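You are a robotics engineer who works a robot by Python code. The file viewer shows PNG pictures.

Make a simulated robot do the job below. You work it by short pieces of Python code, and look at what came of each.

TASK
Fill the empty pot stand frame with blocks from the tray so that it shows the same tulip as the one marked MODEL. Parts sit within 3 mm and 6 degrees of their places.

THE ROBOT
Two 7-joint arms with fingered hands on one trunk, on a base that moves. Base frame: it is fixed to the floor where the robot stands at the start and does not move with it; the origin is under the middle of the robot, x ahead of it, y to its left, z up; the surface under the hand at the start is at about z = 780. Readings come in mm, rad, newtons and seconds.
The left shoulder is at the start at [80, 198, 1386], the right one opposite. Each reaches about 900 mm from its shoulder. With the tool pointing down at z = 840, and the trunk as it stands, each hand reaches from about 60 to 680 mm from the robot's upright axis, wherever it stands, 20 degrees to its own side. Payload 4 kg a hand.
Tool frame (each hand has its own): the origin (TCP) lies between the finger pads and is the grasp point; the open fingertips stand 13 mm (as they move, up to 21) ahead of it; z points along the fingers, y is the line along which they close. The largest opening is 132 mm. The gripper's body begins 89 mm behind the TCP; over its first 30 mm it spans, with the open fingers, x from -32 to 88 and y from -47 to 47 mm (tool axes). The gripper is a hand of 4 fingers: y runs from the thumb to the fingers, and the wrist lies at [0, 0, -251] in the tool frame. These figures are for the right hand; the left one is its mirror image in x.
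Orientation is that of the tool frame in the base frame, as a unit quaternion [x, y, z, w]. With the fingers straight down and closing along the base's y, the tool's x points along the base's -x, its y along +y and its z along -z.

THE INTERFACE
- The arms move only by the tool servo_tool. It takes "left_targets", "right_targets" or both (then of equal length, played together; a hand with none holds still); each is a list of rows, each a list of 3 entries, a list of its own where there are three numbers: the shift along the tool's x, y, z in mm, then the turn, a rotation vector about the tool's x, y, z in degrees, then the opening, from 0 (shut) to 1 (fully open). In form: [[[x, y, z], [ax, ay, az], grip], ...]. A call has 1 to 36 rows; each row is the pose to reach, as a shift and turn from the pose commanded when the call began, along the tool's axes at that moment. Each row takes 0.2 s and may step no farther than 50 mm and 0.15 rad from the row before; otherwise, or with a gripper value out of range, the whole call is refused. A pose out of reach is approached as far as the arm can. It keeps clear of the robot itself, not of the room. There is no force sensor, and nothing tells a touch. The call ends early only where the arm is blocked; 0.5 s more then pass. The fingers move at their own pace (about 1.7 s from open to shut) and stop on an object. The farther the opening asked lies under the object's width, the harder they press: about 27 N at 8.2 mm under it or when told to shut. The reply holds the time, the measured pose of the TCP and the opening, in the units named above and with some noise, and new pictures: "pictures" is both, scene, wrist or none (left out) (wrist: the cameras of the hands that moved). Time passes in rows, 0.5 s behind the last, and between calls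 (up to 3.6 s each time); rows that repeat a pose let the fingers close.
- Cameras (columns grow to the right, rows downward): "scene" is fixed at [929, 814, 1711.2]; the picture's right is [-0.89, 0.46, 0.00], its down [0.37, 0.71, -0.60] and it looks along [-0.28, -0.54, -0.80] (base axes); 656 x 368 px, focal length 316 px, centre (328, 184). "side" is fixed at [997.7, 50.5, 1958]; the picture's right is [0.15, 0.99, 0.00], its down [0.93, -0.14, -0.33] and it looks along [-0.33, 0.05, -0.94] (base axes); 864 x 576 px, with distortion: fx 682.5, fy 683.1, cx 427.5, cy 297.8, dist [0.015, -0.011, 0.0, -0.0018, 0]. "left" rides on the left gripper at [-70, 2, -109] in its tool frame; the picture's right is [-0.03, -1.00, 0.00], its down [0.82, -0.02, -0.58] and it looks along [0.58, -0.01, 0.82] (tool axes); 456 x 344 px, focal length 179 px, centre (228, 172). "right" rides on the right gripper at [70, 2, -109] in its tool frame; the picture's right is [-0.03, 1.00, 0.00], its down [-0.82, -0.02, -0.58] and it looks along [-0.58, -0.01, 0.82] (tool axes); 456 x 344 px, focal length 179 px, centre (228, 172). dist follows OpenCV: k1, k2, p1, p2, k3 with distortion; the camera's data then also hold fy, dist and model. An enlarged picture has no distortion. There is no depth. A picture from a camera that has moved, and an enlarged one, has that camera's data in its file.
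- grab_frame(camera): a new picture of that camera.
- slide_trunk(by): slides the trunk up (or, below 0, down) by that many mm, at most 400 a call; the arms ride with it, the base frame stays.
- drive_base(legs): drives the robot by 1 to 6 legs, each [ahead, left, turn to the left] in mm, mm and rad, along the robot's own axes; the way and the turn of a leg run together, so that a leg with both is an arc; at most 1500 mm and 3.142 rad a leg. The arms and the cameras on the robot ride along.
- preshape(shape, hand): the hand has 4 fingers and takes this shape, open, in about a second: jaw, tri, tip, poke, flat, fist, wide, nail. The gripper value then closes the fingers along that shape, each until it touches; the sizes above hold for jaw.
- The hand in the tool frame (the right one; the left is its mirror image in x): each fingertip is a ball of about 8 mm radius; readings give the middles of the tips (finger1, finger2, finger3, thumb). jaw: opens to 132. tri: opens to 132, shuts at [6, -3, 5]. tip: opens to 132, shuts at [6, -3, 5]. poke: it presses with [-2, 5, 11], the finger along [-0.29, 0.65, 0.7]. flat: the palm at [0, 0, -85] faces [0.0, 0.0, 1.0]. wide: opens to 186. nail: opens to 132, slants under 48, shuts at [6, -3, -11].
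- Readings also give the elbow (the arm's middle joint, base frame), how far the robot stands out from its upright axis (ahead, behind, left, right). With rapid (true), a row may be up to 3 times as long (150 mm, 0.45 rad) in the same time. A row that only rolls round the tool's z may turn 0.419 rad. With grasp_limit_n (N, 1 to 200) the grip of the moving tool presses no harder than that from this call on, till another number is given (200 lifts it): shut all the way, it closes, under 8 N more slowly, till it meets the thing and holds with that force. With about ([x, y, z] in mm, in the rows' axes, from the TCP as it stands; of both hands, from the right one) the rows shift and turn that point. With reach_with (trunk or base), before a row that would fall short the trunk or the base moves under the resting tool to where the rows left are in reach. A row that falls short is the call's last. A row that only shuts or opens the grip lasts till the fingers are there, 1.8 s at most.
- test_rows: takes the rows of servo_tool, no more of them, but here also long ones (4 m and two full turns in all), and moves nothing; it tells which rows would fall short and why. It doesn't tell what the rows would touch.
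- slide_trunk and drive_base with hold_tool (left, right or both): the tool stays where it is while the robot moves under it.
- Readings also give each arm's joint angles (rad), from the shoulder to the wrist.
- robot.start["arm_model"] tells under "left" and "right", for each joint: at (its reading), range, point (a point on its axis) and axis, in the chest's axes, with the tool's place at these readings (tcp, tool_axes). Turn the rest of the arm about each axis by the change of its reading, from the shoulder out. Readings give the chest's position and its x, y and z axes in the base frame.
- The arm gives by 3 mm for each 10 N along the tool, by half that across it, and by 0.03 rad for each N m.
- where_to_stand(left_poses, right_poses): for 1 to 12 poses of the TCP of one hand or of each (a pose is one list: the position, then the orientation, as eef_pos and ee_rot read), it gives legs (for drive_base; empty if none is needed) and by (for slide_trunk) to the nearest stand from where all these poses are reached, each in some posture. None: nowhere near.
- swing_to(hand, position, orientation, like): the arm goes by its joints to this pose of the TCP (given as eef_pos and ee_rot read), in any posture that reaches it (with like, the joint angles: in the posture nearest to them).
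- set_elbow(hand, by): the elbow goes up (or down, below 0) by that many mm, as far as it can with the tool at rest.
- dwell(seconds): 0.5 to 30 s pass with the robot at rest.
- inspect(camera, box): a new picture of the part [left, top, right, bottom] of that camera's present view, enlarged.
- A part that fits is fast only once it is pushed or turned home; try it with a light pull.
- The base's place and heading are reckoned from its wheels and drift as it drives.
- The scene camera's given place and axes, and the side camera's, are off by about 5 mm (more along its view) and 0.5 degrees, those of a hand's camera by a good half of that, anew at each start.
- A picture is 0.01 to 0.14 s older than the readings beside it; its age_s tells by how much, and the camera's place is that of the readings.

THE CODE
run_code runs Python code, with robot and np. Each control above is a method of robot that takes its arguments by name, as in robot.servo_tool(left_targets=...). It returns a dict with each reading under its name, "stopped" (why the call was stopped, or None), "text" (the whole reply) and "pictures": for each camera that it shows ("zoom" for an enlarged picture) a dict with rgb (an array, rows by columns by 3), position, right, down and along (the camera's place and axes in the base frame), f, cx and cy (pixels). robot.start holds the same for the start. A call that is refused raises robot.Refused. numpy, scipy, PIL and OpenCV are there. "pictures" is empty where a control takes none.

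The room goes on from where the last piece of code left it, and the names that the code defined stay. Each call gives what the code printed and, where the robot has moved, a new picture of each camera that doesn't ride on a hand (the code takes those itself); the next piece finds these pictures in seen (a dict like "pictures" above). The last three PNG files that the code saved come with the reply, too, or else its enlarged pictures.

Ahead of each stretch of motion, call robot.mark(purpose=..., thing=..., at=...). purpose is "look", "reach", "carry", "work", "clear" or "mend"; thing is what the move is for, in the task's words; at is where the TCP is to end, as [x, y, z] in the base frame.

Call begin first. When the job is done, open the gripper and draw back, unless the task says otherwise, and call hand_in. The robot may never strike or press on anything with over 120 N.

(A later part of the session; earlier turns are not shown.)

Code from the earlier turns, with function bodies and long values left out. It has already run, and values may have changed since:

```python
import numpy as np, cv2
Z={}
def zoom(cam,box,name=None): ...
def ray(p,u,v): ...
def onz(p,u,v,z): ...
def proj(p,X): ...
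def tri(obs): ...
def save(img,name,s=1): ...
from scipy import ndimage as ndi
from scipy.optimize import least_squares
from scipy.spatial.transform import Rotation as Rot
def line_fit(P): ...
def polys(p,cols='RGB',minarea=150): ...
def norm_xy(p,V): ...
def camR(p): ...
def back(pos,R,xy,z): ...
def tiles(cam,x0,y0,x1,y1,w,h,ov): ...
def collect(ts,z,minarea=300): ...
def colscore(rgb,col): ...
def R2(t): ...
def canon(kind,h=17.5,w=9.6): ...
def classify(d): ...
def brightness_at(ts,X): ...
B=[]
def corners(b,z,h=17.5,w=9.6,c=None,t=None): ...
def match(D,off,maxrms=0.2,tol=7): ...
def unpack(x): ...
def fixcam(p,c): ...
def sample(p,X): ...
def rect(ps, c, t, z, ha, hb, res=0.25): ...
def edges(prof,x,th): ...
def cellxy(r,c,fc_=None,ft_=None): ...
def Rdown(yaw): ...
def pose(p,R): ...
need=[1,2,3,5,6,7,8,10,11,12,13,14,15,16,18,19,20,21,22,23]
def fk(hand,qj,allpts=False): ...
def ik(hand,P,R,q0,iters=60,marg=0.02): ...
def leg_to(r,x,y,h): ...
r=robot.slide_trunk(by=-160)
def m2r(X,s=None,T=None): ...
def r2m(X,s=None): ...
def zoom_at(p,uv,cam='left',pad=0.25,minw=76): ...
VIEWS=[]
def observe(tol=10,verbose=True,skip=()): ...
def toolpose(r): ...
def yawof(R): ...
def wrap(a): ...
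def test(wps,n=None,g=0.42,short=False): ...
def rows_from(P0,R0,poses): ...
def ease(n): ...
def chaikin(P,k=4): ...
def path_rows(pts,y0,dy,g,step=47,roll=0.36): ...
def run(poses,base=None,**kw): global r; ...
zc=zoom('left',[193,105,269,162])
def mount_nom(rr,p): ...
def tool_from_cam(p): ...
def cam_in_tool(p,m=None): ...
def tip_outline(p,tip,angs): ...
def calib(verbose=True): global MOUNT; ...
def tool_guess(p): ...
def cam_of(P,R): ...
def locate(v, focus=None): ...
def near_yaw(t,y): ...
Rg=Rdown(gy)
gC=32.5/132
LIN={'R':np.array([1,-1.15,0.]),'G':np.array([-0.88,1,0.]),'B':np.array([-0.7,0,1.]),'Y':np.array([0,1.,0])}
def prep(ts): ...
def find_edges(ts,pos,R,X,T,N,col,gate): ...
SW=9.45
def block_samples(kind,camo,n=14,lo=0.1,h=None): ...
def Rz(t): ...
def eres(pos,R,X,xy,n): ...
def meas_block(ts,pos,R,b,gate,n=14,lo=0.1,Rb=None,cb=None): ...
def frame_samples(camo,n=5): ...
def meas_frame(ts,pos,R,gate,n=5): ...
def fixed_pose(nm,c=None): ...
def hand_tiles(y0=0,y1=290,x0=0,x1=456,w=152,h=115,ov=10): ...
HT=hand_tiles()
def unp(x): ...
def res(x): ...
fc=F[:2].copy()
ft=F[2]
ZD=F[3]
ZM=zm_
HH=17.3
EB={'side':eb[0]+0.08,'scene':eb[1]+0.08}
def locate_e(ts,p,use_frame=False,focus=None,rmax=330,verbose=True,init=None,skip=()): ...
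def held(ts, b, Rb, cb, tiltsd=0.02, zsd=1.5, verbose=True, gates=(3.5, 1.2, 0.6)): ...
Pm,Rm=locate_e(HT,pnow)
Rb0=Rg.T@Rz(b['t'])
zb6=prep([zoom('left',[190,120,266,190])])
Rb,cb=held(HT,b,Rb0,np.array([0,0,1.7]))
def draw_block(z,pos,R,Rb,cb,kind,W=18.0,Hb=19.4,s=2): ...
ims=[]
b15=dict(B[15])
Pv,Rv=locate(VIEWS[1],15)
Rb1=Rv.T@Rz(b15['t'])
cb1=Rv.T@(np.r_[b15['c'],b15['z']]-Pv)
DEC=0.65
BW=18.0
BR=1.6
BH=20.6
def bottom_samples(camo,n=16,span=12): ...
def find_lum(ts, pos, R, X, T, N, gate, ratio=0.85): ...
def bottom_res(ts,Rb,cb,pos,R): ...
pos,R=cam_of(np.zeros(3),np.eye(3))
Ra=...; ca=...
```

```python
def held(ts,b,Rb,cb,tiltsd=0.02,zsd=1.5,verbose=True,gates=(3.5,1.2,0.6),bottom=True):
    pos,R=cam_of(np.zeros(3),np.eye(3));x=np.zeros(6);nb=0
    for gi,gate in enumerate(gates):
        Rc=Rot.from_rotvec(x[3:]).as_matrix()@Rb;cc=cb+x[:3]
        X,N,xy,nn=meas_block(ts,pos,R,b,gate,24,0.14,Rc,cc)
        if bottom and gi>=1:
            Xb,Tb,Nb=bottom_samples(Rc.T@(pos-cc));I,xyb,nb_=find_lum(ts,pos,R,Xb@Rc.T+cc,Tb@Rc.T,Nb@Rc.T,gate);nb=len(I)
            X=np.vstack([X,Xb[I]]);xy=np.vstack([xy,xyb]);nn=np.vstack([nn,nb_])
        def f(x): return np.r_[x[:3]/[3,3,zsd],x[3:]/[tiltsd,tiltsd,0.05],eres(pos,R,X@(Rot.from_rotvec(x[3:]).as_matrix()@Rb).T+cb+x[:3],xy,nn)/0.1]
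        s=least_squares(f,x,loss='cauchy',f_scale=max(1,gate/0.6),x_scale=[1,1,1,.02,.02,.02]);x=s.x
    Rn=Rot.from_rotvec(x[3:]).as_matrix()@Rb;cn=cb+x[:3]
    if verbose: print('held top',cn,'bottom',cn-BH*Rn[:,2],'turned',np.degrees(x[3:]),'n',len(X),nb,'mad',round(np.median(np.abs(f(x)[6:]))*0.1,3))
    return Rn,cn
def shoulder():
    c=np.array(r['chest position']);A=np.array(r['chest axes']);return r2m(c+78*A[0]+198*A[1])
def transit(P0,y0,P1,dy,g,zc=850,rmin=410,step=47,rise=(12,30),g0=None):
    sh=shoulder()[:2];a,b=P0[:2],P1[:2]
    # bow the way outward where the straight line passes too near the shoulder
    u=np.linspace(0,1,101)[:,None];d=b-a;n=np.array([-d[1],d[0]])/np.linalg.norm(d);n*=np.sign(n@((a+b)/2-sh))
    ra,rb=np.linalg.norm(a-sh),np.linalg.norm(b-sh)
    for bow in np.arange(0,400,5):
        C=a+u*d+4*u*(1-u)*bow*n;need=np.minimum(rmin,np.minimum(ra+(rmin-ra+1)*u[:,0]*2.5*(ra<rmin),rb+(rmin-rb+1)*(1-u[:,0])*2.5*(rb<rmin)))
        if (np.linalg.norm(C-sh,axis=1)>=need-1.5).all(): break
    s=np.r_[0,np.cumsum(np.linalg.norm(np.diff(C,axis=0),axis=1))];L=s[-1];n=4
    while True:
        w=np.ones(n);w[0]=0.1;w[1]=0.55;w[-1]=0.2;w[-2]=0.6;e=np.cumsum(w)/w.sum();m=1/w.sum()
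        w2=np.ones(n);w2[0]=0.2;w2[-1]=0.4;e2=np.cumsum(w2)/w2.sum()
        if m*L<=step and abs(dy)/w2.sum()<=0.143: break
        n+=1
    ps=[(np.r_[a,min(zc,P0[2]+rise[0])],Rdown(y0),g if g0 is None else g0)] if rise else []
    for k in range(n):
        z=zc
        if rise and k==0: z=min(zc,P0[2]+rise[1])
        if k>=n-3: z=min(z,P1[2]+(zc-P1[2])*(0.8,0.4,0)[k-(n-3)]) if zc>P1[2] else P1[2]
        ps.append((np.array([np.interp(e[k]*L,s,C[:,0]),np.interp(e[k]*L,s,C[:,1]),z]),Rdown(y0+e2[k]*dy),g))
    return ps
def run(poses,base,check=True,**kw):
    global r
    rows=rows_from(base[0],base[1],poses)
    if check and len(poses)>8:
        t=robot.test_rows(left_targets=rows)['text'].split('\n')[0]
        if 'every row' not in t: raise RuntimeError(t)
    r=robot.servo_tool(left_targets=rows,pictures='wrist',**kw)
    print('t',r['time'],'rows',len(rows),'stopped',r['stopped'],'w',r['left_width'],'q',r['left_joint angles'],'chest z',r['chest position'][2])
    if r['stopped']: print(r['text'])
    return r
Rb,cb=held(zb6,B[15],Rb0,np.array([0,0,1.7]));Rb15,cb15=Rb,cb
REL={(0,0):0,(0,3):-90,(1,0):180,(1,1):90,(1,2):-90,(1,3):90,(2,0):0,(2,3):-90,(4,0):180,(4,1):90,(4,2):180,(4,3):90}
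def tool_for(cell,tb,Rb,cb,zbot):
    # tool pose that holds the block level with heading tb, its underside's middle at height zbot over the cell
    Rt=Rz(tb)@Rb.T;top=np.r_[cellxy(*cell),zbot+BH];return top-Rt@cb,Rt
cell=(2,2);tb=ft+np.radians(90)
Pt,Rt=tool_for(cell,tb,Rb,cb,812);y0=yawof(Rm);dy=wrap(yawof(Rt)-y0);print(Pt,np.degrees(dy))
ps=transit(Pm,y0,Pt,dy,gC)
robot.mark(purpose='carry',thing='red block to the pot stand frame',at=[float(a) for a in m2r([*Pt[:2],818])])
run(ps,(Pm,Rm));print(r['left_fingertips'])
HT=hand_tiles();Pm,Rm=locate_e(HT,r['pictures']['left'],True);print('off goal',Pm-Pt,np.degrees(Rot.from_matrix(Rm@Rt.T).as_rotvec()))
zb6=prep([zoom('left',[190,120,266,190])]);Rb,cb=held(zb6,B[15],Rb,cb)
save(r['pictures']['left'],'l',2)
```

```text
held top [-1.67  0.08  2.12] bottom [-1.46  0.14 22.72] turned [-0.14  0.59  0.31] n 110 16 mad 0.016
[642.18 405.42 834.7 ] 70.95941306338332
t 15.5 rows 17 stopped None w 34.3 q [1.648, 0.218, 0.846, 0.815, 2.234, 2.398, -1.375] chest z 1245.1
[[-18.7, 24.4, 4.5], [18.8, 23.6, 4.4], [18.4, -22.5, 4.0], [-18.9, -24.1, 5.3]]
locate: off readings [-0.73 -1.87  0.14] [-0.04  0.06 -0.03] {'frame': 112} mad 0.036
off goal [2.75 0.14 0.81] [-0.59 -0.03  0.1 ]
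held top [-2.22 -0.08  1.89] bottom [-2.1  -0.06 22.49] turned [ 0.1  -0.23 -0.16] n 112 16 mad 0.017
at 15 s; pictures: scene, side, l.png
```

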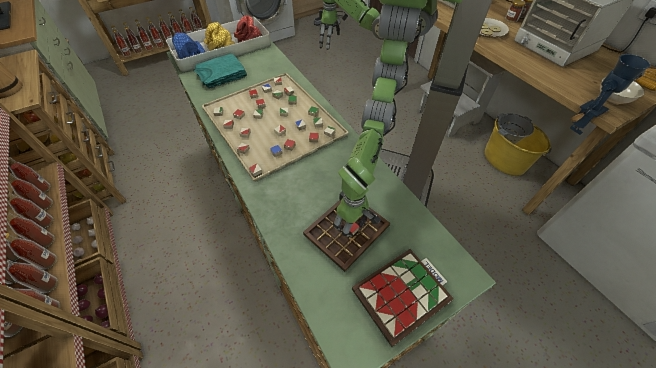

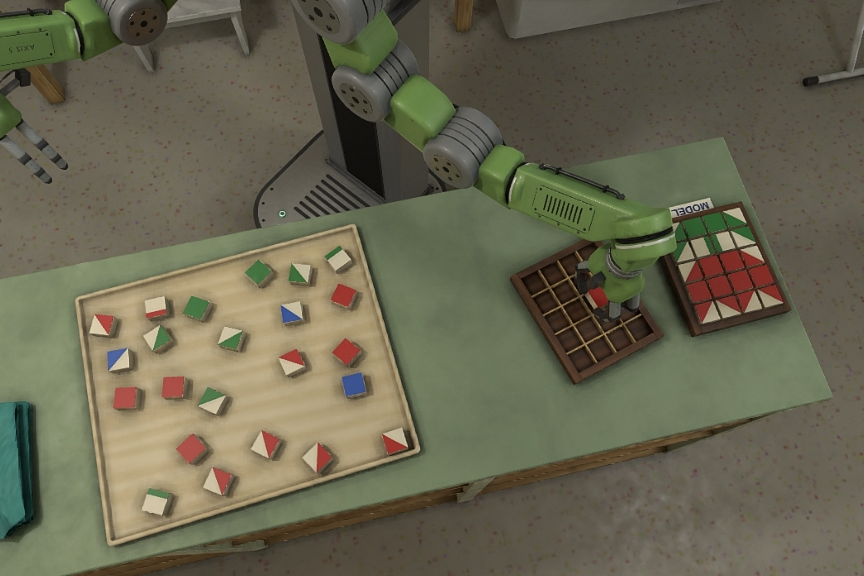

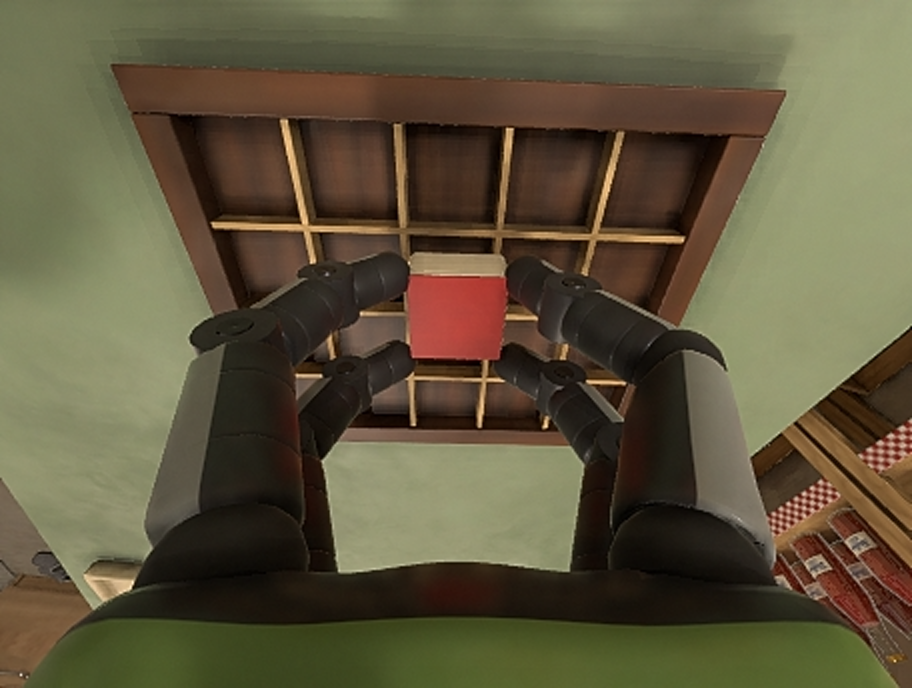

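```python
pos,R=cam_of(Pm,Rm);X,N,xy,nn=meas_frame(HT,pos,R,0.7,9);rs=eres(pos,R,X@Rz(ft).T+[*fc,ZD],xy,nn)
for ax in (0,1):
    for u in np.unique(np.round(X[np.abs(N[:,ax])>0.5,ax],1)):
        m=(np.abs(N[:,ax])>0.5)&(np.abs(X[:,ax]-u)<0.06);print('ax',ax,u,N[m][0,ax],m.sum(),round(np.median(rs[m]),3))
class Q: pass
def quick_tiles(): return prep([zoom('left',b) for b in ([40,20,230,163],[226,20,416,163],[130,60,282,175],[176,60,328,175],[100,140,252,255],[204,140,356,255],[0,100,190,243],[266,100,456,243])])
def gap(cell,tb):
    Rw=Rm@Rb;bot=Pm+Rm@(cb-BH*Rb[:,2]);e=R2(-ft)@(bot[:2]-cellxy(*cell));ey=wrap(yawof(Rw)-tb);tl=np.degrees(Rz(-ft)@Rw[:,2])[:2]
    print('>> cell',cell,'off a,b',e,'yaw',round(np.degrees(ey),2),'underside over dividers',round(bot[2]-ZD,2),'lean',tl)
    return e,ey,bot[2]-ZD
def look_held(i,cell,tb,full=True):
    global Pm,Rm,Rb,cb,HT,zb6
    HT=hand_tiles();Pm,Rm=locate_e(HT,r['pictures']['left'],True,rmax=300)
    zb6=prep([zoom('left',[190,120,266,190])]);Rb,cb=held(zb6,B[i],Rb,cb)
    return gap(cell,tb)
gap(cell,tb)
Pt,Rt=tool_for(cell,tb,Rb,cb,ZD+1.8)
ps=[(np.r_[Pt[:2],Pm[2]+(Pt[2]-Pm[2])*u],Rt,gC) for u in (0.5,0.9,1.0)]
run(ps,(Pm,Rm));look_held(15,cell,tb)
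save(r['pictures']['left'],'l',2);save(zoom('left',[165,105,305,210]),'blk',2)
```

```text
ax 0 -61.1 -1.0 15 0.019
ax 0 -21.3 -1.0 22 -0.055
ax 0 21.3 1.0 21 -0.058
ax 0 61.1 1.0 18 0.025
ax 1 -41.2 -1.0 17 0.012
ax 1 -1.4 -1.0 5 0.029
ax 1 38.5 -1.0 45 -0.008
>> cell (2, 2) off a,b [ 2.77 -0.36] yaw 0.26 underside over dividers 16.24 lean [0.07 0.33]
t 16.5 rows 3 stopped None w 34.3 q [1.646, 0.208, 0.813, 0.834, 2.258, 2.353, -1.349] chest z 1245.1
locate: off readings [ 0.28 -2.27  0.86] [-0.11 -0.02  0.2 ] {'frame': 111} mad 0.037
held top [-2.21 -0.06  1.91] bottom [-2.11 -0.09 22.51] turned [ 0.13 -0.07  0.  ] n 112 16 mad 0.014
>> cell (2, 2) off a,b [-0.68 -0.31] yaw -0.09 underside over dividers 2.1 lean [ 0.03 -0.29]
at 16 s; pictures: scene, side, l.png, blk.png
```

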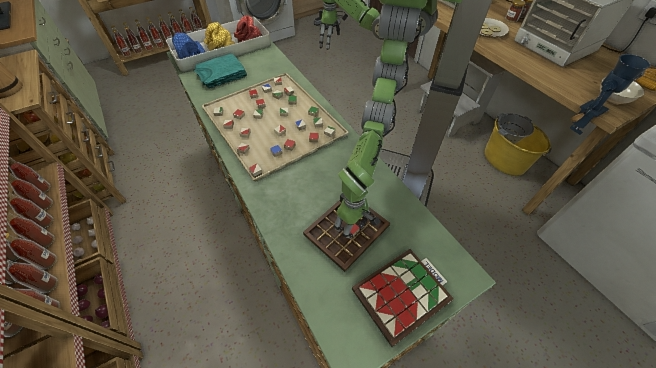

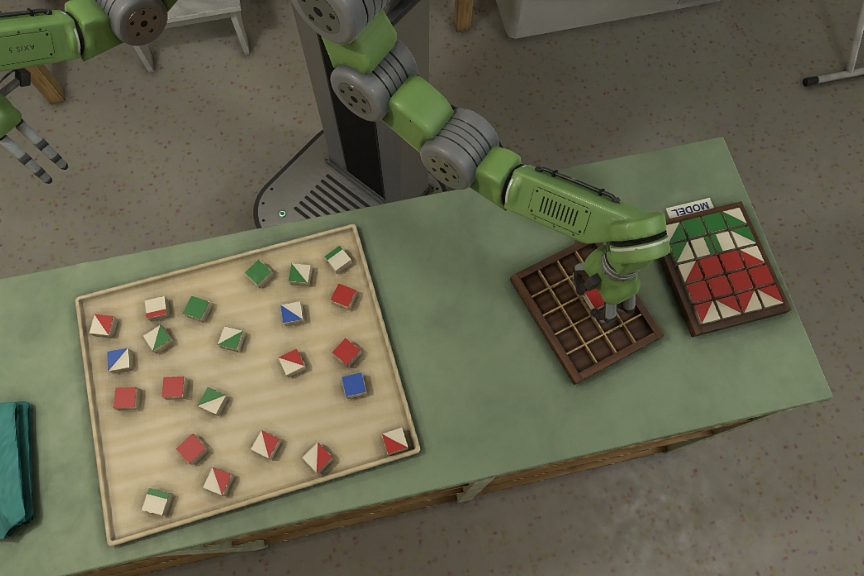

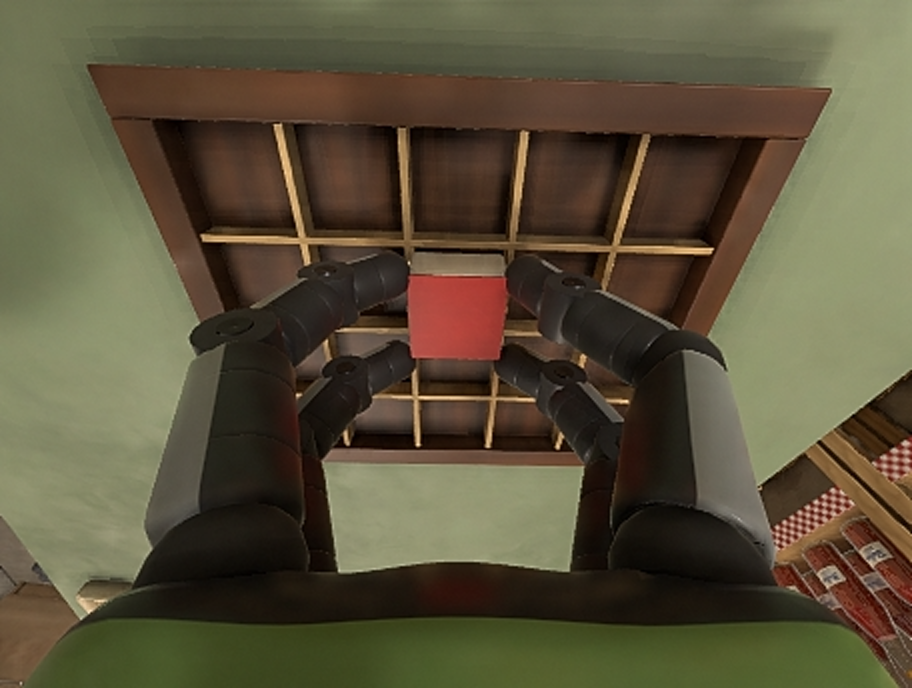

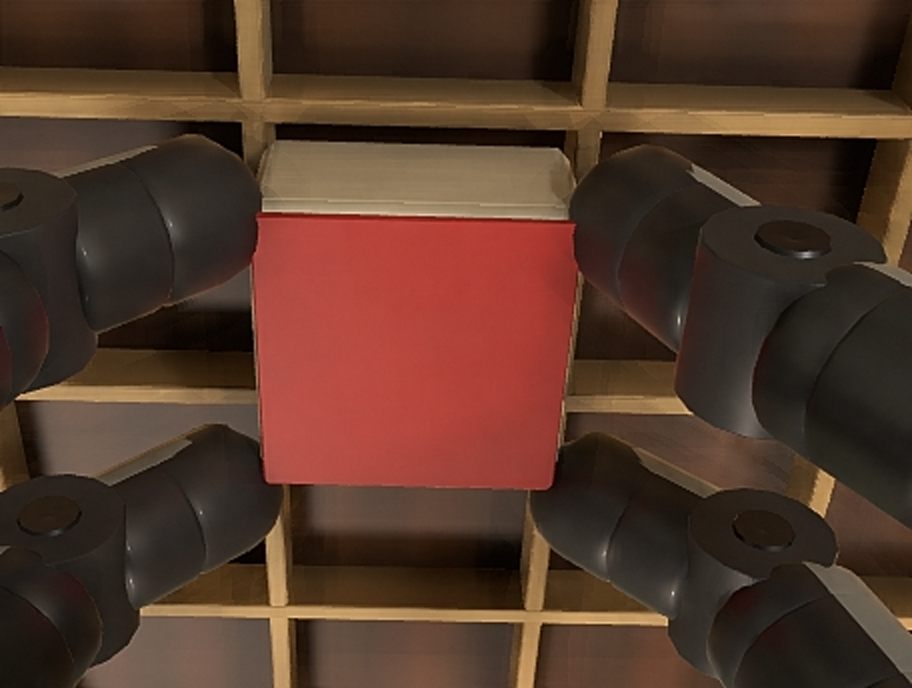

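```python
def nudge(cell,tb,h,g=None,gain=1.0,rows=1):
    g=gC if g is None else g
    e,ey,hh=gap(cell,tb);Rn=Rz(-ey if abs(ey)>0.004 else 0)@Rm
    piv=Pm+Rm@(cb-BH*Rb[:,2]);Pn=piv+np.r_[-gain*R2(ft)@e,h-hh]-Rn@(cb-BH*Rb[:,2])
    return [(np.r_[Pn[:2],Pm[2]+(Pn[2]-Pm[2])*(k+1)/rows],Rn,g) for k in range(rows)]
run(nudge(cell,tb,0.9),(Pm,Rm));look_held(15,cell,tb);pass
```

```text
>> cell (2, 2) off a,b [-0.68 -0.31] yaw -0.09 underside over dividers 2.1 lean [ 0.03 -0.29]
t 16.9 rows 1 stopped None w 34.3 q [1.646, 0.211, 0.808, 0.834, 2.262, 2.347, -1.346] chest z 1245.1
locate: off readings [ 0.04 -2.18  1.3 ] [-0.1  -0.07  0.07] {'frame': 112} mad 0.027
held top [-2.21 -0.07  1.92] bottom [-2.11 -0.09 22.52] turned [-0.01 -0.01  0.01] n 112 16 mad 0.015
>> cell (2, 2) off a,b [-0.02  0.05] yaw -0.09 underside over dividers 0.93 lean [ 0.09 -0.28]
at 17 s; pictures: scene, side, 214_zoom.png, 215_zoom.png, 216_zoom.png
```

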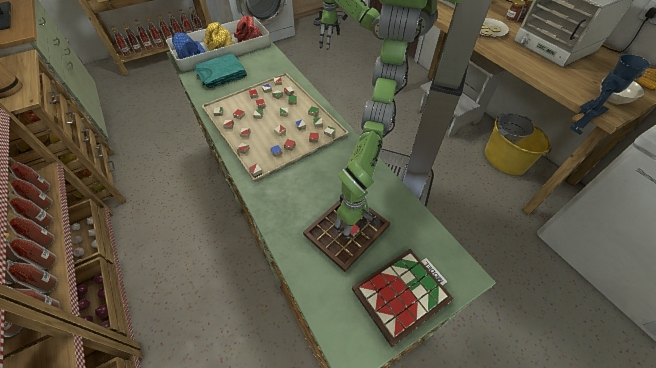

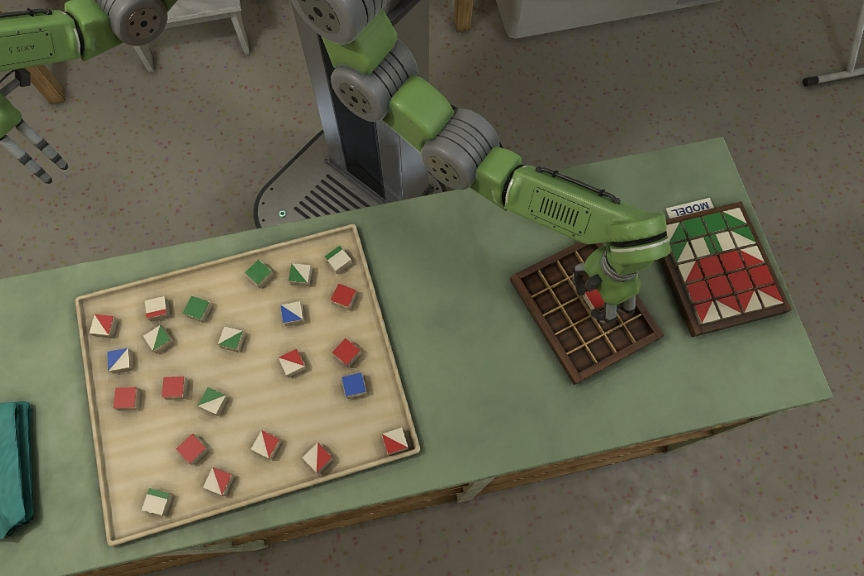

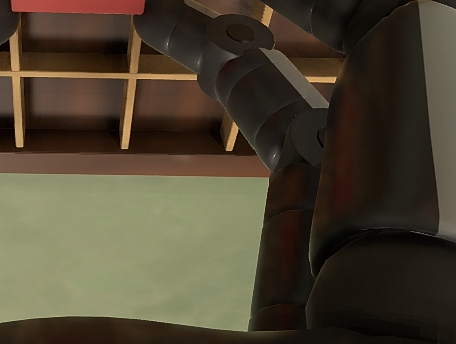

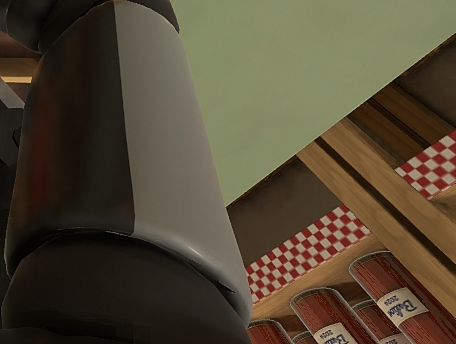

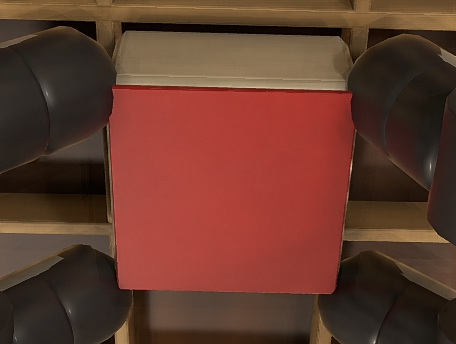

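```python
run(nudge(cell,tb,-8.3,rows=3),(Pm,Rm));look_held(15,cell,tb)
save(zoom('left',[165,105,305,210]),'blk',2)
```

```text
>> cell (2, 2) off a,b [-0.02  0.05] yaw -0.09 underside over dividers 0.93 lean [ 0.09 -0.28]
t 18.0 rows 3 stopped None w 34.3 q [1.646, 0.213, 0.782, 0.841, 2.283, 2.316, -1.325] chest z 1245.1
locate: off readings [-1.22 -2.12 -1.14] [-0.17  0.02 -0.04] {'frame': 103} mad 0.031
held top [-2.21 -0.02  1.97] bottom [-2.09 -0.09 22.57] turned [ 0.12  0.06 -0.03] n 108 12 mad 0.013
>> cell (2, 2) off a,b [ 0.34 -0.08] yaw -0.07 underside over dividers -8.5 lean [-0.1  -0.23]
at 18 s; pictures: scene, side, blk.png
```

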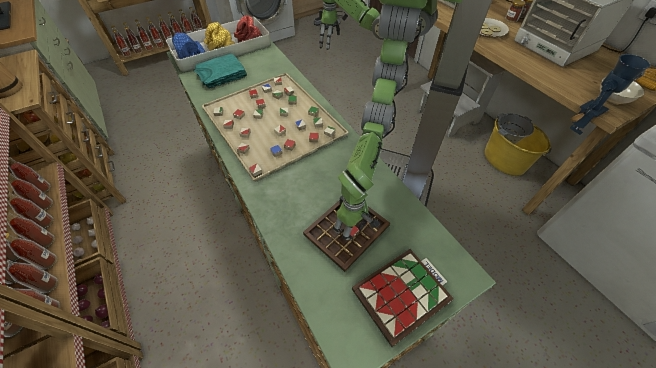

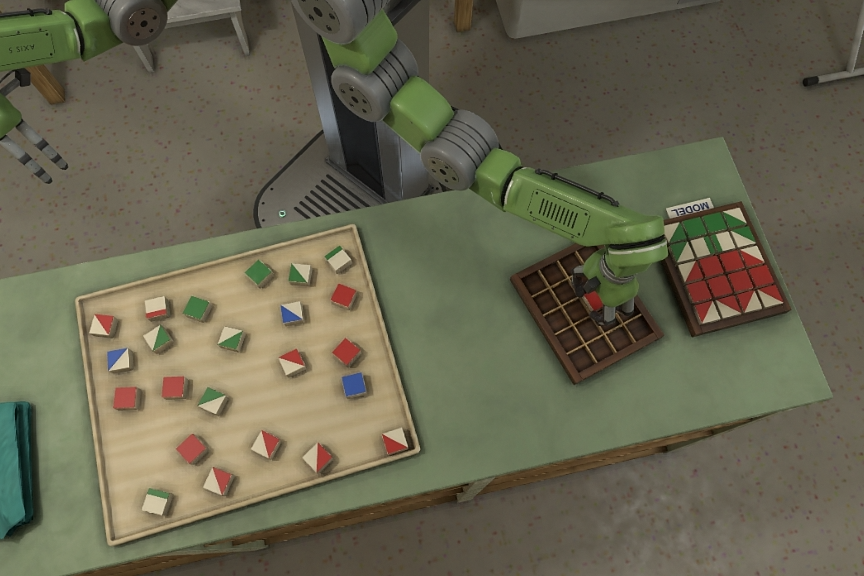

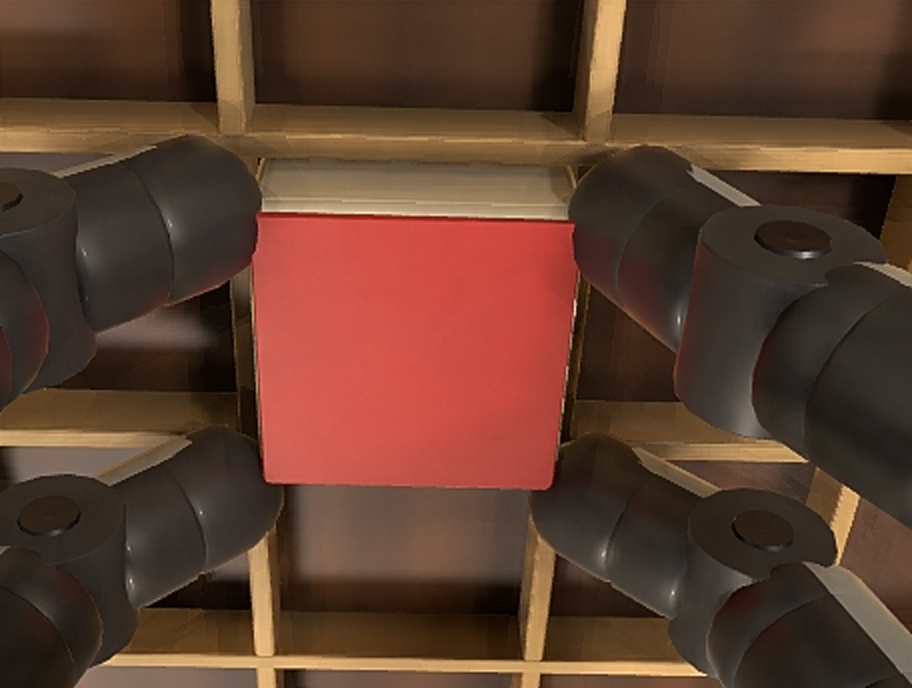

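```python
def fixed_view(nm,p):
    pos,R=fixed_pose(nm);q=dict(p);q.update(position=pos,right=R[:,0],down=R[:,1],along=R[:,2]);return q
TS_=[fixed_view('side',zoom('side',[330,395,474,491]))];TC_=[fixed_view('scene',zoom('scene',[215,135,324,196]))]
b=B[21];ims=[]
for z in (796,):
    ims.append(np.hstack([rect(T,b['c'],b['t'],z,50,50,0.125)[0] for T in (TS_,TC_)]))
im=np.vstack(ims).copy()
for k in range(0,1600,80): im[395:405,k]=(0,0,255)
for k in range(0,800,80): im[k,395:405]=(0,0,255);im[k,1195:1205]=(0,0,255)
save(im,'rim')
print([R2(-b['t'])@(T[0]['position'][:2]-b['c']) for T in (TS_,TC_)],[T[0]['position'][2]-796 for T in (TS_,TC_)])
sv=fixed_view('side',Z['s_tray'])
TRAY=np.array([onz(sv,*uv,796)[:2] for uv in [(141,144),(605,19),(714,397),(198,553)]]);print(TRAY)
```

```text
[array([ -2.78, 163.02]), array([-771.86,  223.71])] [np.float64(1155.9352161954994), np.float64(909.3651626366675)]
[[ 501.64 -507.29]
 [ 430.47   -6.27]
 [ 852.44   52.78]
 [ 922.31 -447.29]]
at 18 s; pictures: rim.png
```

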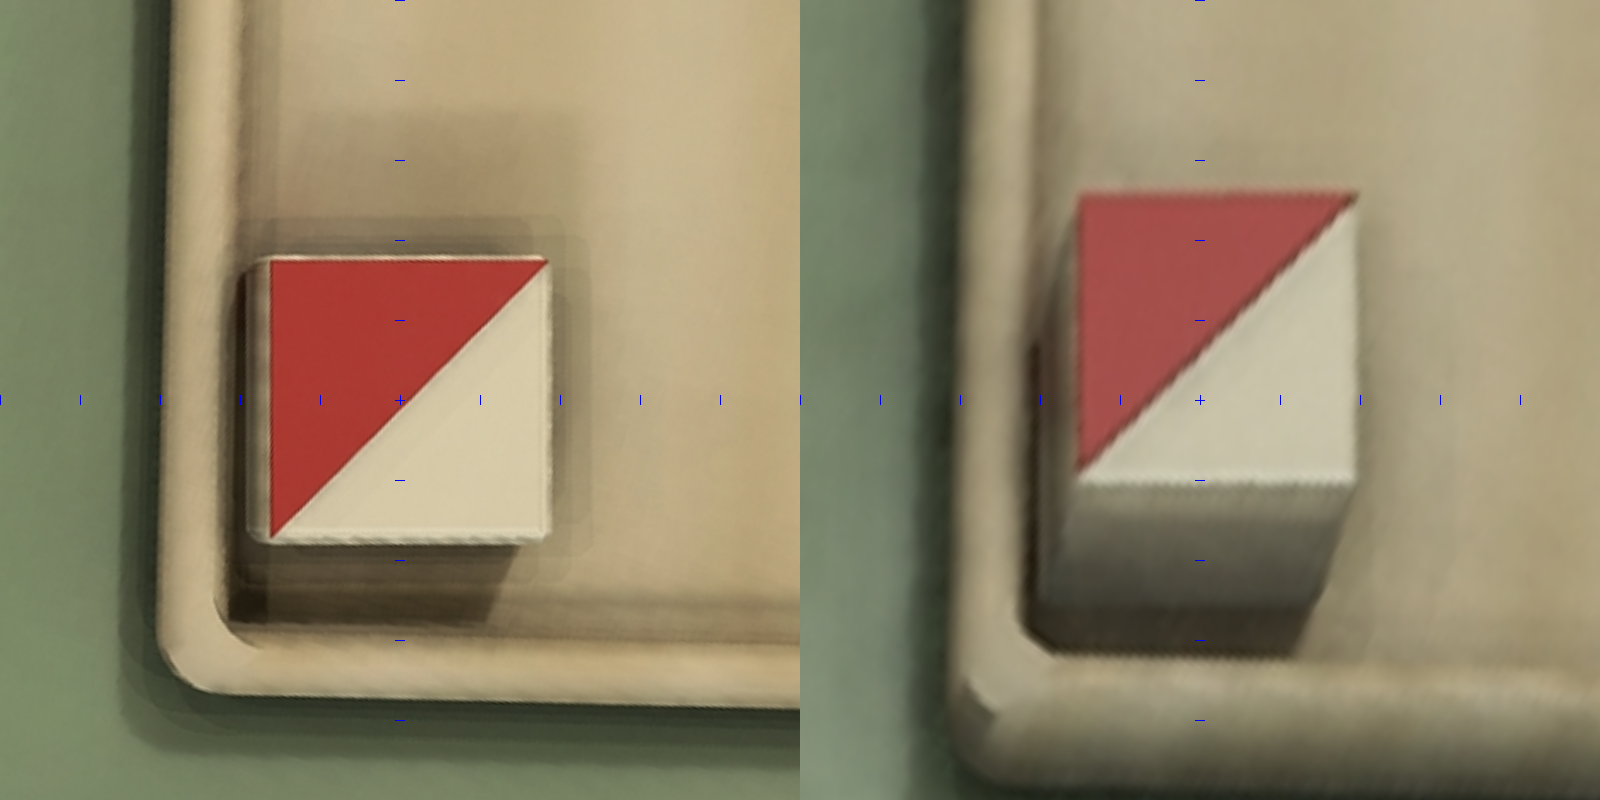

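```python
import itertools
SH0=shoulder()[:2];SH1=np.array([301,-130.]);print(SH0)
def sqdist(pt,b):
    q=np.abs(R2(-b['t'])@(pt-b['c']))-18;return np.linalg.norm(np.maximum(q,0))+min(q.max(),0)
def clear(i,yaw,gone=(),op=46):
    m=1e9
    for j in range(24):
        if j==i or j in gone or B[j]['where']!='tray': continue
        for sx in (-1,1):
            for sy in (-1,1):
                for ex in (0,3.5): m=min(m,sqdist(B[i]['c']+R2(yaw)@np.array([18.5*sx,sy*(op/2+8+ex)]),B[j])-8)
    return m
for i in need:
    if B[i]['where']=='tray': print(i,B[i]['col'],B[i]['kind'],'r',round(np.linalg.norm(B[i]['c']-SH0)),'heading',round(np.degrees(B[i]['t'])),'room',[round(clear(i,B[i]['t']+k*np.pi/2),1) for k in (0,1)])
def radial(p,sh): return np.arctan2(*(p-sh)[::-1])
def unwrap_yaw(y,p,sh):
    rel=(np.degrees(y-radial(p,sh))+215)%360-215
    return (radial(p,sh)+np.radians(rel)) if -180<=rel<=108 else None
def options(i,cell,sh,gone):
    out=[];b=B[i]
    for kp in range(4):
        if cell[0] in (0,2,4) and cell!=(2,0) and kp%2==0: continue
        yp=unwrap_yaw(ft+kp*np.pi/2,cellxy(*cell),sh)
        if yp is None: continue
        for rel in ([REL[cell]] if b['kind']!='full' else [0,90,180,270]):
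            tb=ft+np.radians(rel);yg=unwrap_yaw(yp-(tb-b['t']),b['c'],sh)
            if yg is None: continue
            c=clear(i,yg,gone)
            if c>2.5: out.append((yg,yp,tb,c))
    return out
def plan_cost(seq,y,pxy):
    states=[(0,y,[])];gone=[]
    for i,cell in seq:
        sh=SH1 if i in (22,23) else SH0;new=[]
        for yg,yp,tb,c in options(i,cell,sh,gone):
            L1=np.linalg.norm(B[i]['c']-pxy)/47;L2=np.linalg.norm(B[i]['c']-cellxy(*cell))/47
            best=min([(s+max(L1,abs(yg-y_)/0.143)+max(L2,abs(yp-yg)/0.143)+0.15*(abs(yg-y_)+abs(yp-yg))/0.143+(3 if c<5 else 0),yp,h+[(i,cell,yg,yp,tb,c)]) for s,y_,h in states],key=lambda a:a[0]);new.append(best)
        if not new: return 1e9,None
        states=new;gone.append(i);pxy=cellxy(*cell)
    s=min(states,key=lambda a:a[0]);return s[0],s[2]
import functools
_opt=options
@functools.lru_cache(None)
def _o(i,cell,s,gone): return _opt(i,cell,SH1 if s else SH0,gone)
def options(i,cell,sh,gone): return _o(i,cell,sh is SH1,tuple(sorted(j for j in gone if np.linalg.norm(B[j]['c']-B[i]['c'])<85)))
cells=[(2,1),(2,3),(4,3),(4,2),(4,1),(4,0),(0,0),(0,1),(0,2),(0,3),(3,3),(3,2),(3,0),(1,3),(3,1),(1,2),(1,0),(2,0),(1,1)]
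best=(1e9,None)
for rd in itertools.permutations([10,19,20,21,7]):
    c,h=plan_cost([(12,(2,1))]+list(zip(rd,cells[1:6])),yawof(Rm),Pm[:2])
    if c<best[0]: best=(c,h)
seq=[(a[0],a[1]) for a in best[1]];best=(1e9,None)
for gd in itertools.permutations([11,16,8]):
  for gf in ((1,3),(3,1)):
    for rf in itertools.permutations([14,13,18]):
      for nb in (((6,(1,2)),(2,(1,0))),((2,(1,0)),(6,(1,2)))):
        sq=seq+list(zip([gd[0],gf[0],gf[1],gd[1],rf[0],rf[1],rf[2],gd[2],5],cells[6:15]))+list(nb)+[(23,(2,0)),(22,(1,1))]
        c,h=plan_cost(sq,yawof(Rm),Pm[:2])
        if c<best[0]: best=(c,h)
PLAN=best[1];print(best[0])
for i,cell,yg,yp,tb_,c in PLAN: print(i,B[i]['col'],B[i]['kind'],cell,'pick',round(np.degrees(yg)),'place',round(np.degrees(yp)),'room',round(c,1))
```

```text
[297.92  45.3 ]
1 G full r 426 heading -28 room [np.float64(4.2), np.float64(16.6)]
2 G diag r 266 heading -105 room [np.float64(11.5), np.float64(7.5)]
3 G full r 306 heading 39 room [np.float64(12.8), np.float64(9.3)]
5 R full r 282 heading -30 room [np.float64(11.2), np.float64(5.4)]
6 G stripe r 214 heading -150 room [np.float64(3.1), np.float64(3.2)]
7 R diag r 570 heading 75 room [np.float64(4.5), np.float64(14.8)]
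8 G diag r 509 heading 28 room [np.float64(0.8), np.float64(-8.0)]
10 R diag r 421 heading 107 room [np.float64(26.9), np.float64(27.7)]
11 G diag r 428 heading -23 room [np.float64(17.9), np.float64(32.4)]
12 R full r 383 heading 41 room [np.float64(-1.3), np.float64(-4.8)]
13 R full r 613 heading -6 room [np.float64(18.8), np.float64(6.1)]
14 R full r 549 heading -6 room [np.float64(6.2), np.float64(16.0)]
16 G diag r 533 heading 148 room [np.float64(5.7), np.float64(22.2)]
18 R full r 615 heading 38 room [np.float64(18.4), np.float64(10.4)]
19 R diag r 563 heading 56 room [np.float64(22.8), np.float64(24.5)]
20 R diag r 566 heading 37 room [np.float64(33.2), np.float64(23.2)]
21 R diag r 537 heading -81 room [np.float64(50.4), np.float64(63.6)]
22 G stripe r 711 heading 158 room [np.float64(28.2), np.float64(27.9)]
23 R diag r 642 heading 61 room [np.float64(14.4), np.float64(6.0)]
Traceback (most recent call last):
  File "code35", line 52, in <module>
    seq=[(a[0],a[1]) for a in best[1]];best=(1e9,None)
                              ~~~~^^^
TypeError: 'NoneType' object is not iterable
at 18 s; pictures: none, as the robot has not moved
```

```python
clear.__defaults__=((),41)
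def _opt(i,cell,sh,gone):
    out=[];b=B[i]
    for kp in range(4):
        if cell[0] in (0,2,4) and cell!=(2,0) and kp%2==0: continue
        yp=unwrap_yaw(ft+kp*np.pi/2,cellxy(*cell),sh)
        if yp is None: continue
        for rel in ([REL[cell]] if b['kind']!='full' else [0,90,180,270]):
            tb=ft+np.radians(rel);yg=unwrap_yaw(yp-(tb-b['t']),b['c'],sh)
            if yg is None: continue
            c=clear(i,yg,gone)
            if c>0.5: out.append((yg,yp,tb,c))
    return out
_o.cache_clear()
cells=[(2,1),(2,3),(4,3),(4,2),(4,1),(4,0),(0,0),(0,1),(0,2),(0,3),(3,3),(3,2),(3,0),(1,3),(3,1),(1,2),(1,0),(2,0),(1,1)]
best=(1e9,None)
for rd in itertools.permutations([10,19,20,21,7]):
    c,h=plan_cost([(14,(2,1))]+list(zip(rd,cells[1:6])),yawof(Rm),Pm[:2])
    if c<best[0]: best=(c,h)
seq=[(a[0],a[1]) for a in best[1]];best=(1e9,None)
for gd in itertools.permutations([11,16,8]):
  for gf in ((1,3),(3,1)):
    for rf in itertools.permutations([12,13,18]):
      for nb in (((6,(1,2)),(2,(1,0))),((2,(1,0)),(6,(1,2)))):
        sq=seq+list(zip([gd[0],gf[0],gf[1],gd[1],rf[0],rf[1],rf[2],gd[2],5],cells[6:15]))+list(nb)+[(23,(2,0)),(22,(1,1))]
        c,h=plan_cost(sq,yawof(Rm),Pm[:2])
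        if c<best[0]: best=(c,h)
PLAN=best[1];print(best[0])
for i,cell_,yg,yp,tb_,c in PLAN: print(i,B[i]['col'],B[i]['kind'],cell_,'pick',round(np.degrees(yg)),'place',round(np.degrees(yp)),'room',round(c,1))
```

```text
1000000000.0
Traceback (most recent call last):
  File "code36", line 30, in <module>
    for i,cell_,yg,yp,tb_,c in PLAN: print(i,B[i]['col'],B[i]['kind'],cell_,'pick',round(np.degrees(yg)),'place',round(np.degrees(yp)),'room',round(c,1))
                               ^^^^
TypeError: 'NoneType' object is not iterable
at 18 s; pictures: none, as the robot has not moved
```

```python
print(seq)
for i,cs in ((8,[(0,0),(0,3),(1,3)]),(12,[(3,3)]),(6,[(1,2)]),(2,[(1,0)]),(5,[(3,1)]),(23,[(2,0)]),(22,[(1,1)]),(13,[(3,0)]),(3,[(0,1)])):
    for c_ in cs: print(i,c_,[round(clear(i,B[i]['t']+k*np.pi/2),1) for k in (0,1)],[(round(np.degrees(o[0])),round(np.degrees(o[1])),round(o[3],1)) for o in _opt(i,c_,SH1 if i in (22,23) else SH0,())][:6])
print([(j,round(np.linalg.norm(B[j]['c']-B[12]['c']))) for j in (17,5,10)],B[17]['c'],np.degrees(B[17]['t']))
```

```text
[(14, (2, 1)), (21, (2, 3)), (19, (4, 3)), (10, (4, 2)), (20, (4, 1)), (7, (4, 0))]
8 (0, 0) [np.float64(1.5), np.float64(-5.7)] []
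8 (0, 3) [np.float64(1.5), np.float64(-5.7)] [(-152, 109, np.float64(1.5)), (28, -71, np.float64(1.5))]
8 (1, 3) [np.float64(1.5), np.float64(-5.7)] [(28, 109, np.float64(1.5)), (-152, -71, np.float64(1.5))]
12 (3, 3) [np.float64(0.1), np.float64(-2.8)] []
6 (1, 2) [np.float64(5.6), np.float64(4.6)] [(-60, 19, np.float64(4.6)), (30, 109, np.float64(5.6)), (-150, -71, np.float64(5.6))]
2 (1, 0) [np.float64(12.6), np.float64(9.3)] [(-195, 109, np.float64(9.3)), (-15, -71, np.float64(9.3))]
5 (3, 1) [np.float64(11.2), np.float64(6.7)] [(-30, 19, np.float64(11.2)), (-120, 19, np.float64(6.7)), (60, 19, np.float64(6.7)), (60, 109, np.float64(6.7)), (-30, 109, np.float64(11.2)), (-120, 109, np.float64(6.7))]
23 (2, 0) [np.float64(15.3), np.float64(8.3)] [(61, 19, np.float64(15.3)), (-29, -71, np.float64(8.3))]
22 (1, 1) [np.float64(30.4), np.float64(30.2)] [(68, 19, np.float64(30.2)), (-202, 109, np.float64(30.4)), (-22, -71, np.float64(30.4))]
13 (3, 0) [np.float64(20.0), np.float64(8.6)] [(-6, 19, np.float64(20.0)), (-96, 19, np.float64(8.6)), (-186, 19, np.float64(20.0)), (-6, 109, np.float64(20.0)), (-96, 109, np.float64(8.6)), (-186, 109, np.float64(20.0))]
3 (0, 1) [np.float64(14.3), np.float64(11.3)] [(39, 109, np.float64(14.3)), (-51, 109, np.float64(11.3)), (-141, 109, np.float64(14.3)), (-51, -71, np.float64(11.3)), (-141, -71, np.float64(14.3)), (39, -71, np.float64(14.3))]
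[(17, 60), (5, 104), (10, 96)] [729.99 -38.74] 5.406257220052618
at 18 s; pictures: none, as the robot has not moved
```

```python
_clear=clear
def clear(i,yaw,gone=(),op=41): return _clear(i,yaw,gone,op)+(0.5 if i==12 else 0)
_o.cache_clear();best=(1e9,None)
for gd in itertools.permutations([11,16,8]):
  for gf in ((1,3),(3,1)):
    for rf in itertools.permutations([12,13,18]):
      for nb in (((6,(1,2)),(2,(1,0))),((2,(1,0)),(6,(1,2)))):
        sq=seq+list(zip([gd[0],gf[0],gf[1],gd[1],rf[0],rf[1],rf[2],gd[2],5],cells[6:15]))+list(nb)+[(23,(2,0)),(22,(1,1))]
        c,h=plan_cost(sq,yawof(Rm),Pm[:2])
        if c<best[0]: best=(c,h)
PLAN=best[1];print(best[0],np.degrees(yawof(Rm)))
for i,cell_,yg,yp,tb_,c in PLAN: print(i,B[i]['col'],B[i]['kind'],cell_,'pick',round(np.degrees(yg)),'place',round(np.degrees(yp)),'room',round(c,1))
```

```text
544.7223423869823 -70.7241810045946
14 R full (2, 1) pick -96 place -71 room 16.1
21 R diag (2, 3) pick -81 place -71 room 52.9
19 R diag (4, 3) pick -124 place -71 room 25.2
10 R diag (4, 2) pick -163 place -71 room 30.1
20 R diag (4, 1) pick -143 place -71 room 34.0
7 R diag (4, 0) pick -195 place -71 room 15.6
11 G diag (0, 0) pick -113 place -71 room 32.6
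1 G full (0, 1) pick -28 place -71 room 6.3
3 G full (0, 2) pick -51 place -71 room 11.3
8 G diag (0, 3) pick 28 place -71 room 1.5
13 R full (3, 3) pick -6 place 19 room 20.0
12 R full (3, 2) pick 41 place 19 room 0.6
18 R full (3, 0) pick 38 place 19 room 20.8
16 G diag (1, 3) pick 58 place 19 room 51.3
5 R full (3, 1) pick 60 place 19 room 6.7
2 G diag (1, 0) pick -15 place -71 room 9.3
6 G stripe (1, 2) pick -60 place 19 room 74.2
23 R diag (2, 0) pick 61 place 19 room 25.5
22 G stripe (1, 1) pick -22 place -71 room 30.4
at 18 s; pictures: none, as the robot has not moved
```

```python
gO=45/132
def survey(verbose=True,use_scene=True):
    # frame and placed blocks from the fixed cameras
    global fc,ft,SV
    SV={'side':prep([zoom('side',b) for b in ([515,232,659,328],[520,290,664,386])])}
    if use_scene: SV['scene']=prep([zoom('scene',b) for b in ([293,187,402,248],[293,215,402,276])])
    pos,R=fixed_pose('side');fc0,ft0=fc.copy(),ft
    for gate in (2.0,0.8):
        X,N,xy,nn=meas_frame(SV['side'],pos,R,gate,7);nf=len(X)
        if nf<25: break
        s=least_squares(lambda x:np.r_[x/[2,2,0.02],eres(pos,R,(X+0.08*N)@Rz(ft+x[2]).T+[fc[0]+x[0],fc[1]+x[1],ZD],xy,nn)/0.1],np.zeros(3),loss='cauchy')
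        fc=fc+s.x[:2];ft+=s.x[2]
    print('frame moved',fc-fc0,round(np.degrees(ft-ft0),2),'n',nf)
    if np.linalg.norm(fc-fc0)<0.12 and abs(ft-ft0)<0.0015: fc,ft=fc0,ft0
    for i,b in enumerate(B):
        if b['where']!='frame': continue
        x=np.r_[b['c'],b['z'],0,0,b['t']];x0=np.r_[cellxy(*b['cell']),ZM,0,0,b['t']]
        for gate in (2.5,0.8):
            Ms={}
            for nm in SV:
                pos,R=fixed_pose(nm);Ms[nm]=(pos,R)+meas_block(SV[nm],pos,R,b,gate,Rb=Rot.from_rotvec([x[3],x[4],0]).as_matrix()@Rz(x[5]),cb=x[:3])
            def f(x):
                Rw=Rot.from_rotvec([x[3],x[4],0]).as_matrix()@Rz(x[5]);o=[(x-x0)/[3,3,3,0.1,0.1,0.1]]
                for nm,(pos,R,X,N,xy,nn) in Ms.items(): o.append(eres(pos,R,(X*[1,1,0.335/DEC]+EB[nm]*N)@Rw.T+x[:3],xy,nn)/0.15)
                return np.concatenate(o)
            x=least_squares(f,x,loss='cauchy',f_scale=2,x_scale=[1,1,1,.05,.05,.05]).x
        full=x.copy();ns=[len(m[2]) for m in Ms.values()]
        if abs(x[2]-ZM)<0.9 and ns[0]>15:
            Ms={'side':Ms['side']};y=least_squares(lambda y:f(np.r_[y[:2],ZM,0,0,y[2]]),x[[0,1,5]],loss='cauchy',f_scale=2,x_scale=[1,1,.05]).x;new=np.linalg.norm(b['c']-y[:2])>0.15;b['c']=y[:2];b['t']=y[2];b['z']=ZM
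        else: new=True
        if verbose or new or not b.get('seen'): print('  placed',i,b['cell'],'off',R2(-ft)@(b['c']-cellxy(*b['cell'])),'yaw',round(np.degrees(wrap(4*(b['t']-ft))/4),2),'height',round(full[2]-ZM,2),'tilt',np.degrees(full[3:5]),ns)
        b['seen']=True
def set_placed(i,cell,tb): B[i].update(where='frame',cell=cell,c=cellxy(*cell),t=tb,z=ZM)
def cur_yaw(sh=None):
    sh=shoulder()[:2];y=yawof(Rm);rad=radial(Pm[:2],sh);return rad+np.radians((np.degrees(y-rad)+215)%360-215)
def name(b): return {'R':'red','G':'green'}[b['col']]+{'full':' block','diag':' and white diagonal block','stripe':' stem block'}[b['kind']]
def look_tray(i):
    global Pm,Rm,HT
    HT=hand_tiles();Pm,Rm=locate_e(HT,r['pictures']['left'],False,focus=i)
    b=B[i];print('   block',i,'in tool',Rm.T@(np.r_[b['c'],b['z']]-Pm),'yaw off',round(np.degrees(wrap(4*(b['t']-yawof(Rm)))/4),2),'tool lean',np.degrees(Rm[:2,2]))
def to_block(k,release=True,op=None,zh=824):
    global gO
    i,cell_,yg,yp,tb_,c=PLAN[k];b=B[i];gO=(op or (45 if c>4 else 42))/132
    y0=cur_yaw();P1=np.r_[b['c'],zh]
    if release:
        robot.mark(purpose='clear',thing='block set in the pot stand frame',at=[float(a) for a in m2r(Pm+[0,0,30])])
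        run([(Pm,Rm,44/132)],(Pm,Rm))
    robot.mark(purpose='reach',thing=name(b)+' in the tray',at=[float(a) for a in m2r([*b['c'],807])])
    ps=transit(Pm,y0,P1,yg-y0,gO,zc=845,rise=(14,32),g0=44/132)
    run(ps,(Pm,Rm));look_tray(i)
set_placed(15,cell,tb)
to_block(0);survey()
save(r['pictures']['left'],'l',1.5);save(SV['side'][0],'sv')
```

```text
t 19.2 rows 1 stopped None w 42.9 q [1.646, 0.215, 0.782, 0.84, 2.283, 2.316, -1.325] chest z 1245.1
t 24.4 rows 20 stopped None w 45.3 q [0.065, 0.517, 0.436, 0.883, 2.292, 2.316, -0.187] chest z 1248.7
locate: off readings [-1.46 -0.85  0.13] [-0.12  0.03  0.1 ] {0: 15, 1: 53, 8: 7, 9: 42, 11: 14, 13: 56, 14: 56, 16: 42, 18: 56, 22: 35} mad 0.07
   block 14 in tool [ 2.07 -2.31 18.23] yaw off -0.15 tool lean [-0.05 -0.01]
frame moved [ 0.03 -0.06] 0.0 n 196
  placed 15 (2, 2) off [0.21 0.27] yaw -0.46 height -0.23 tilt [-0.19  0.5 ] [56, 56]
at 24 s; pictures: scene, side, l.png, sv.png
```

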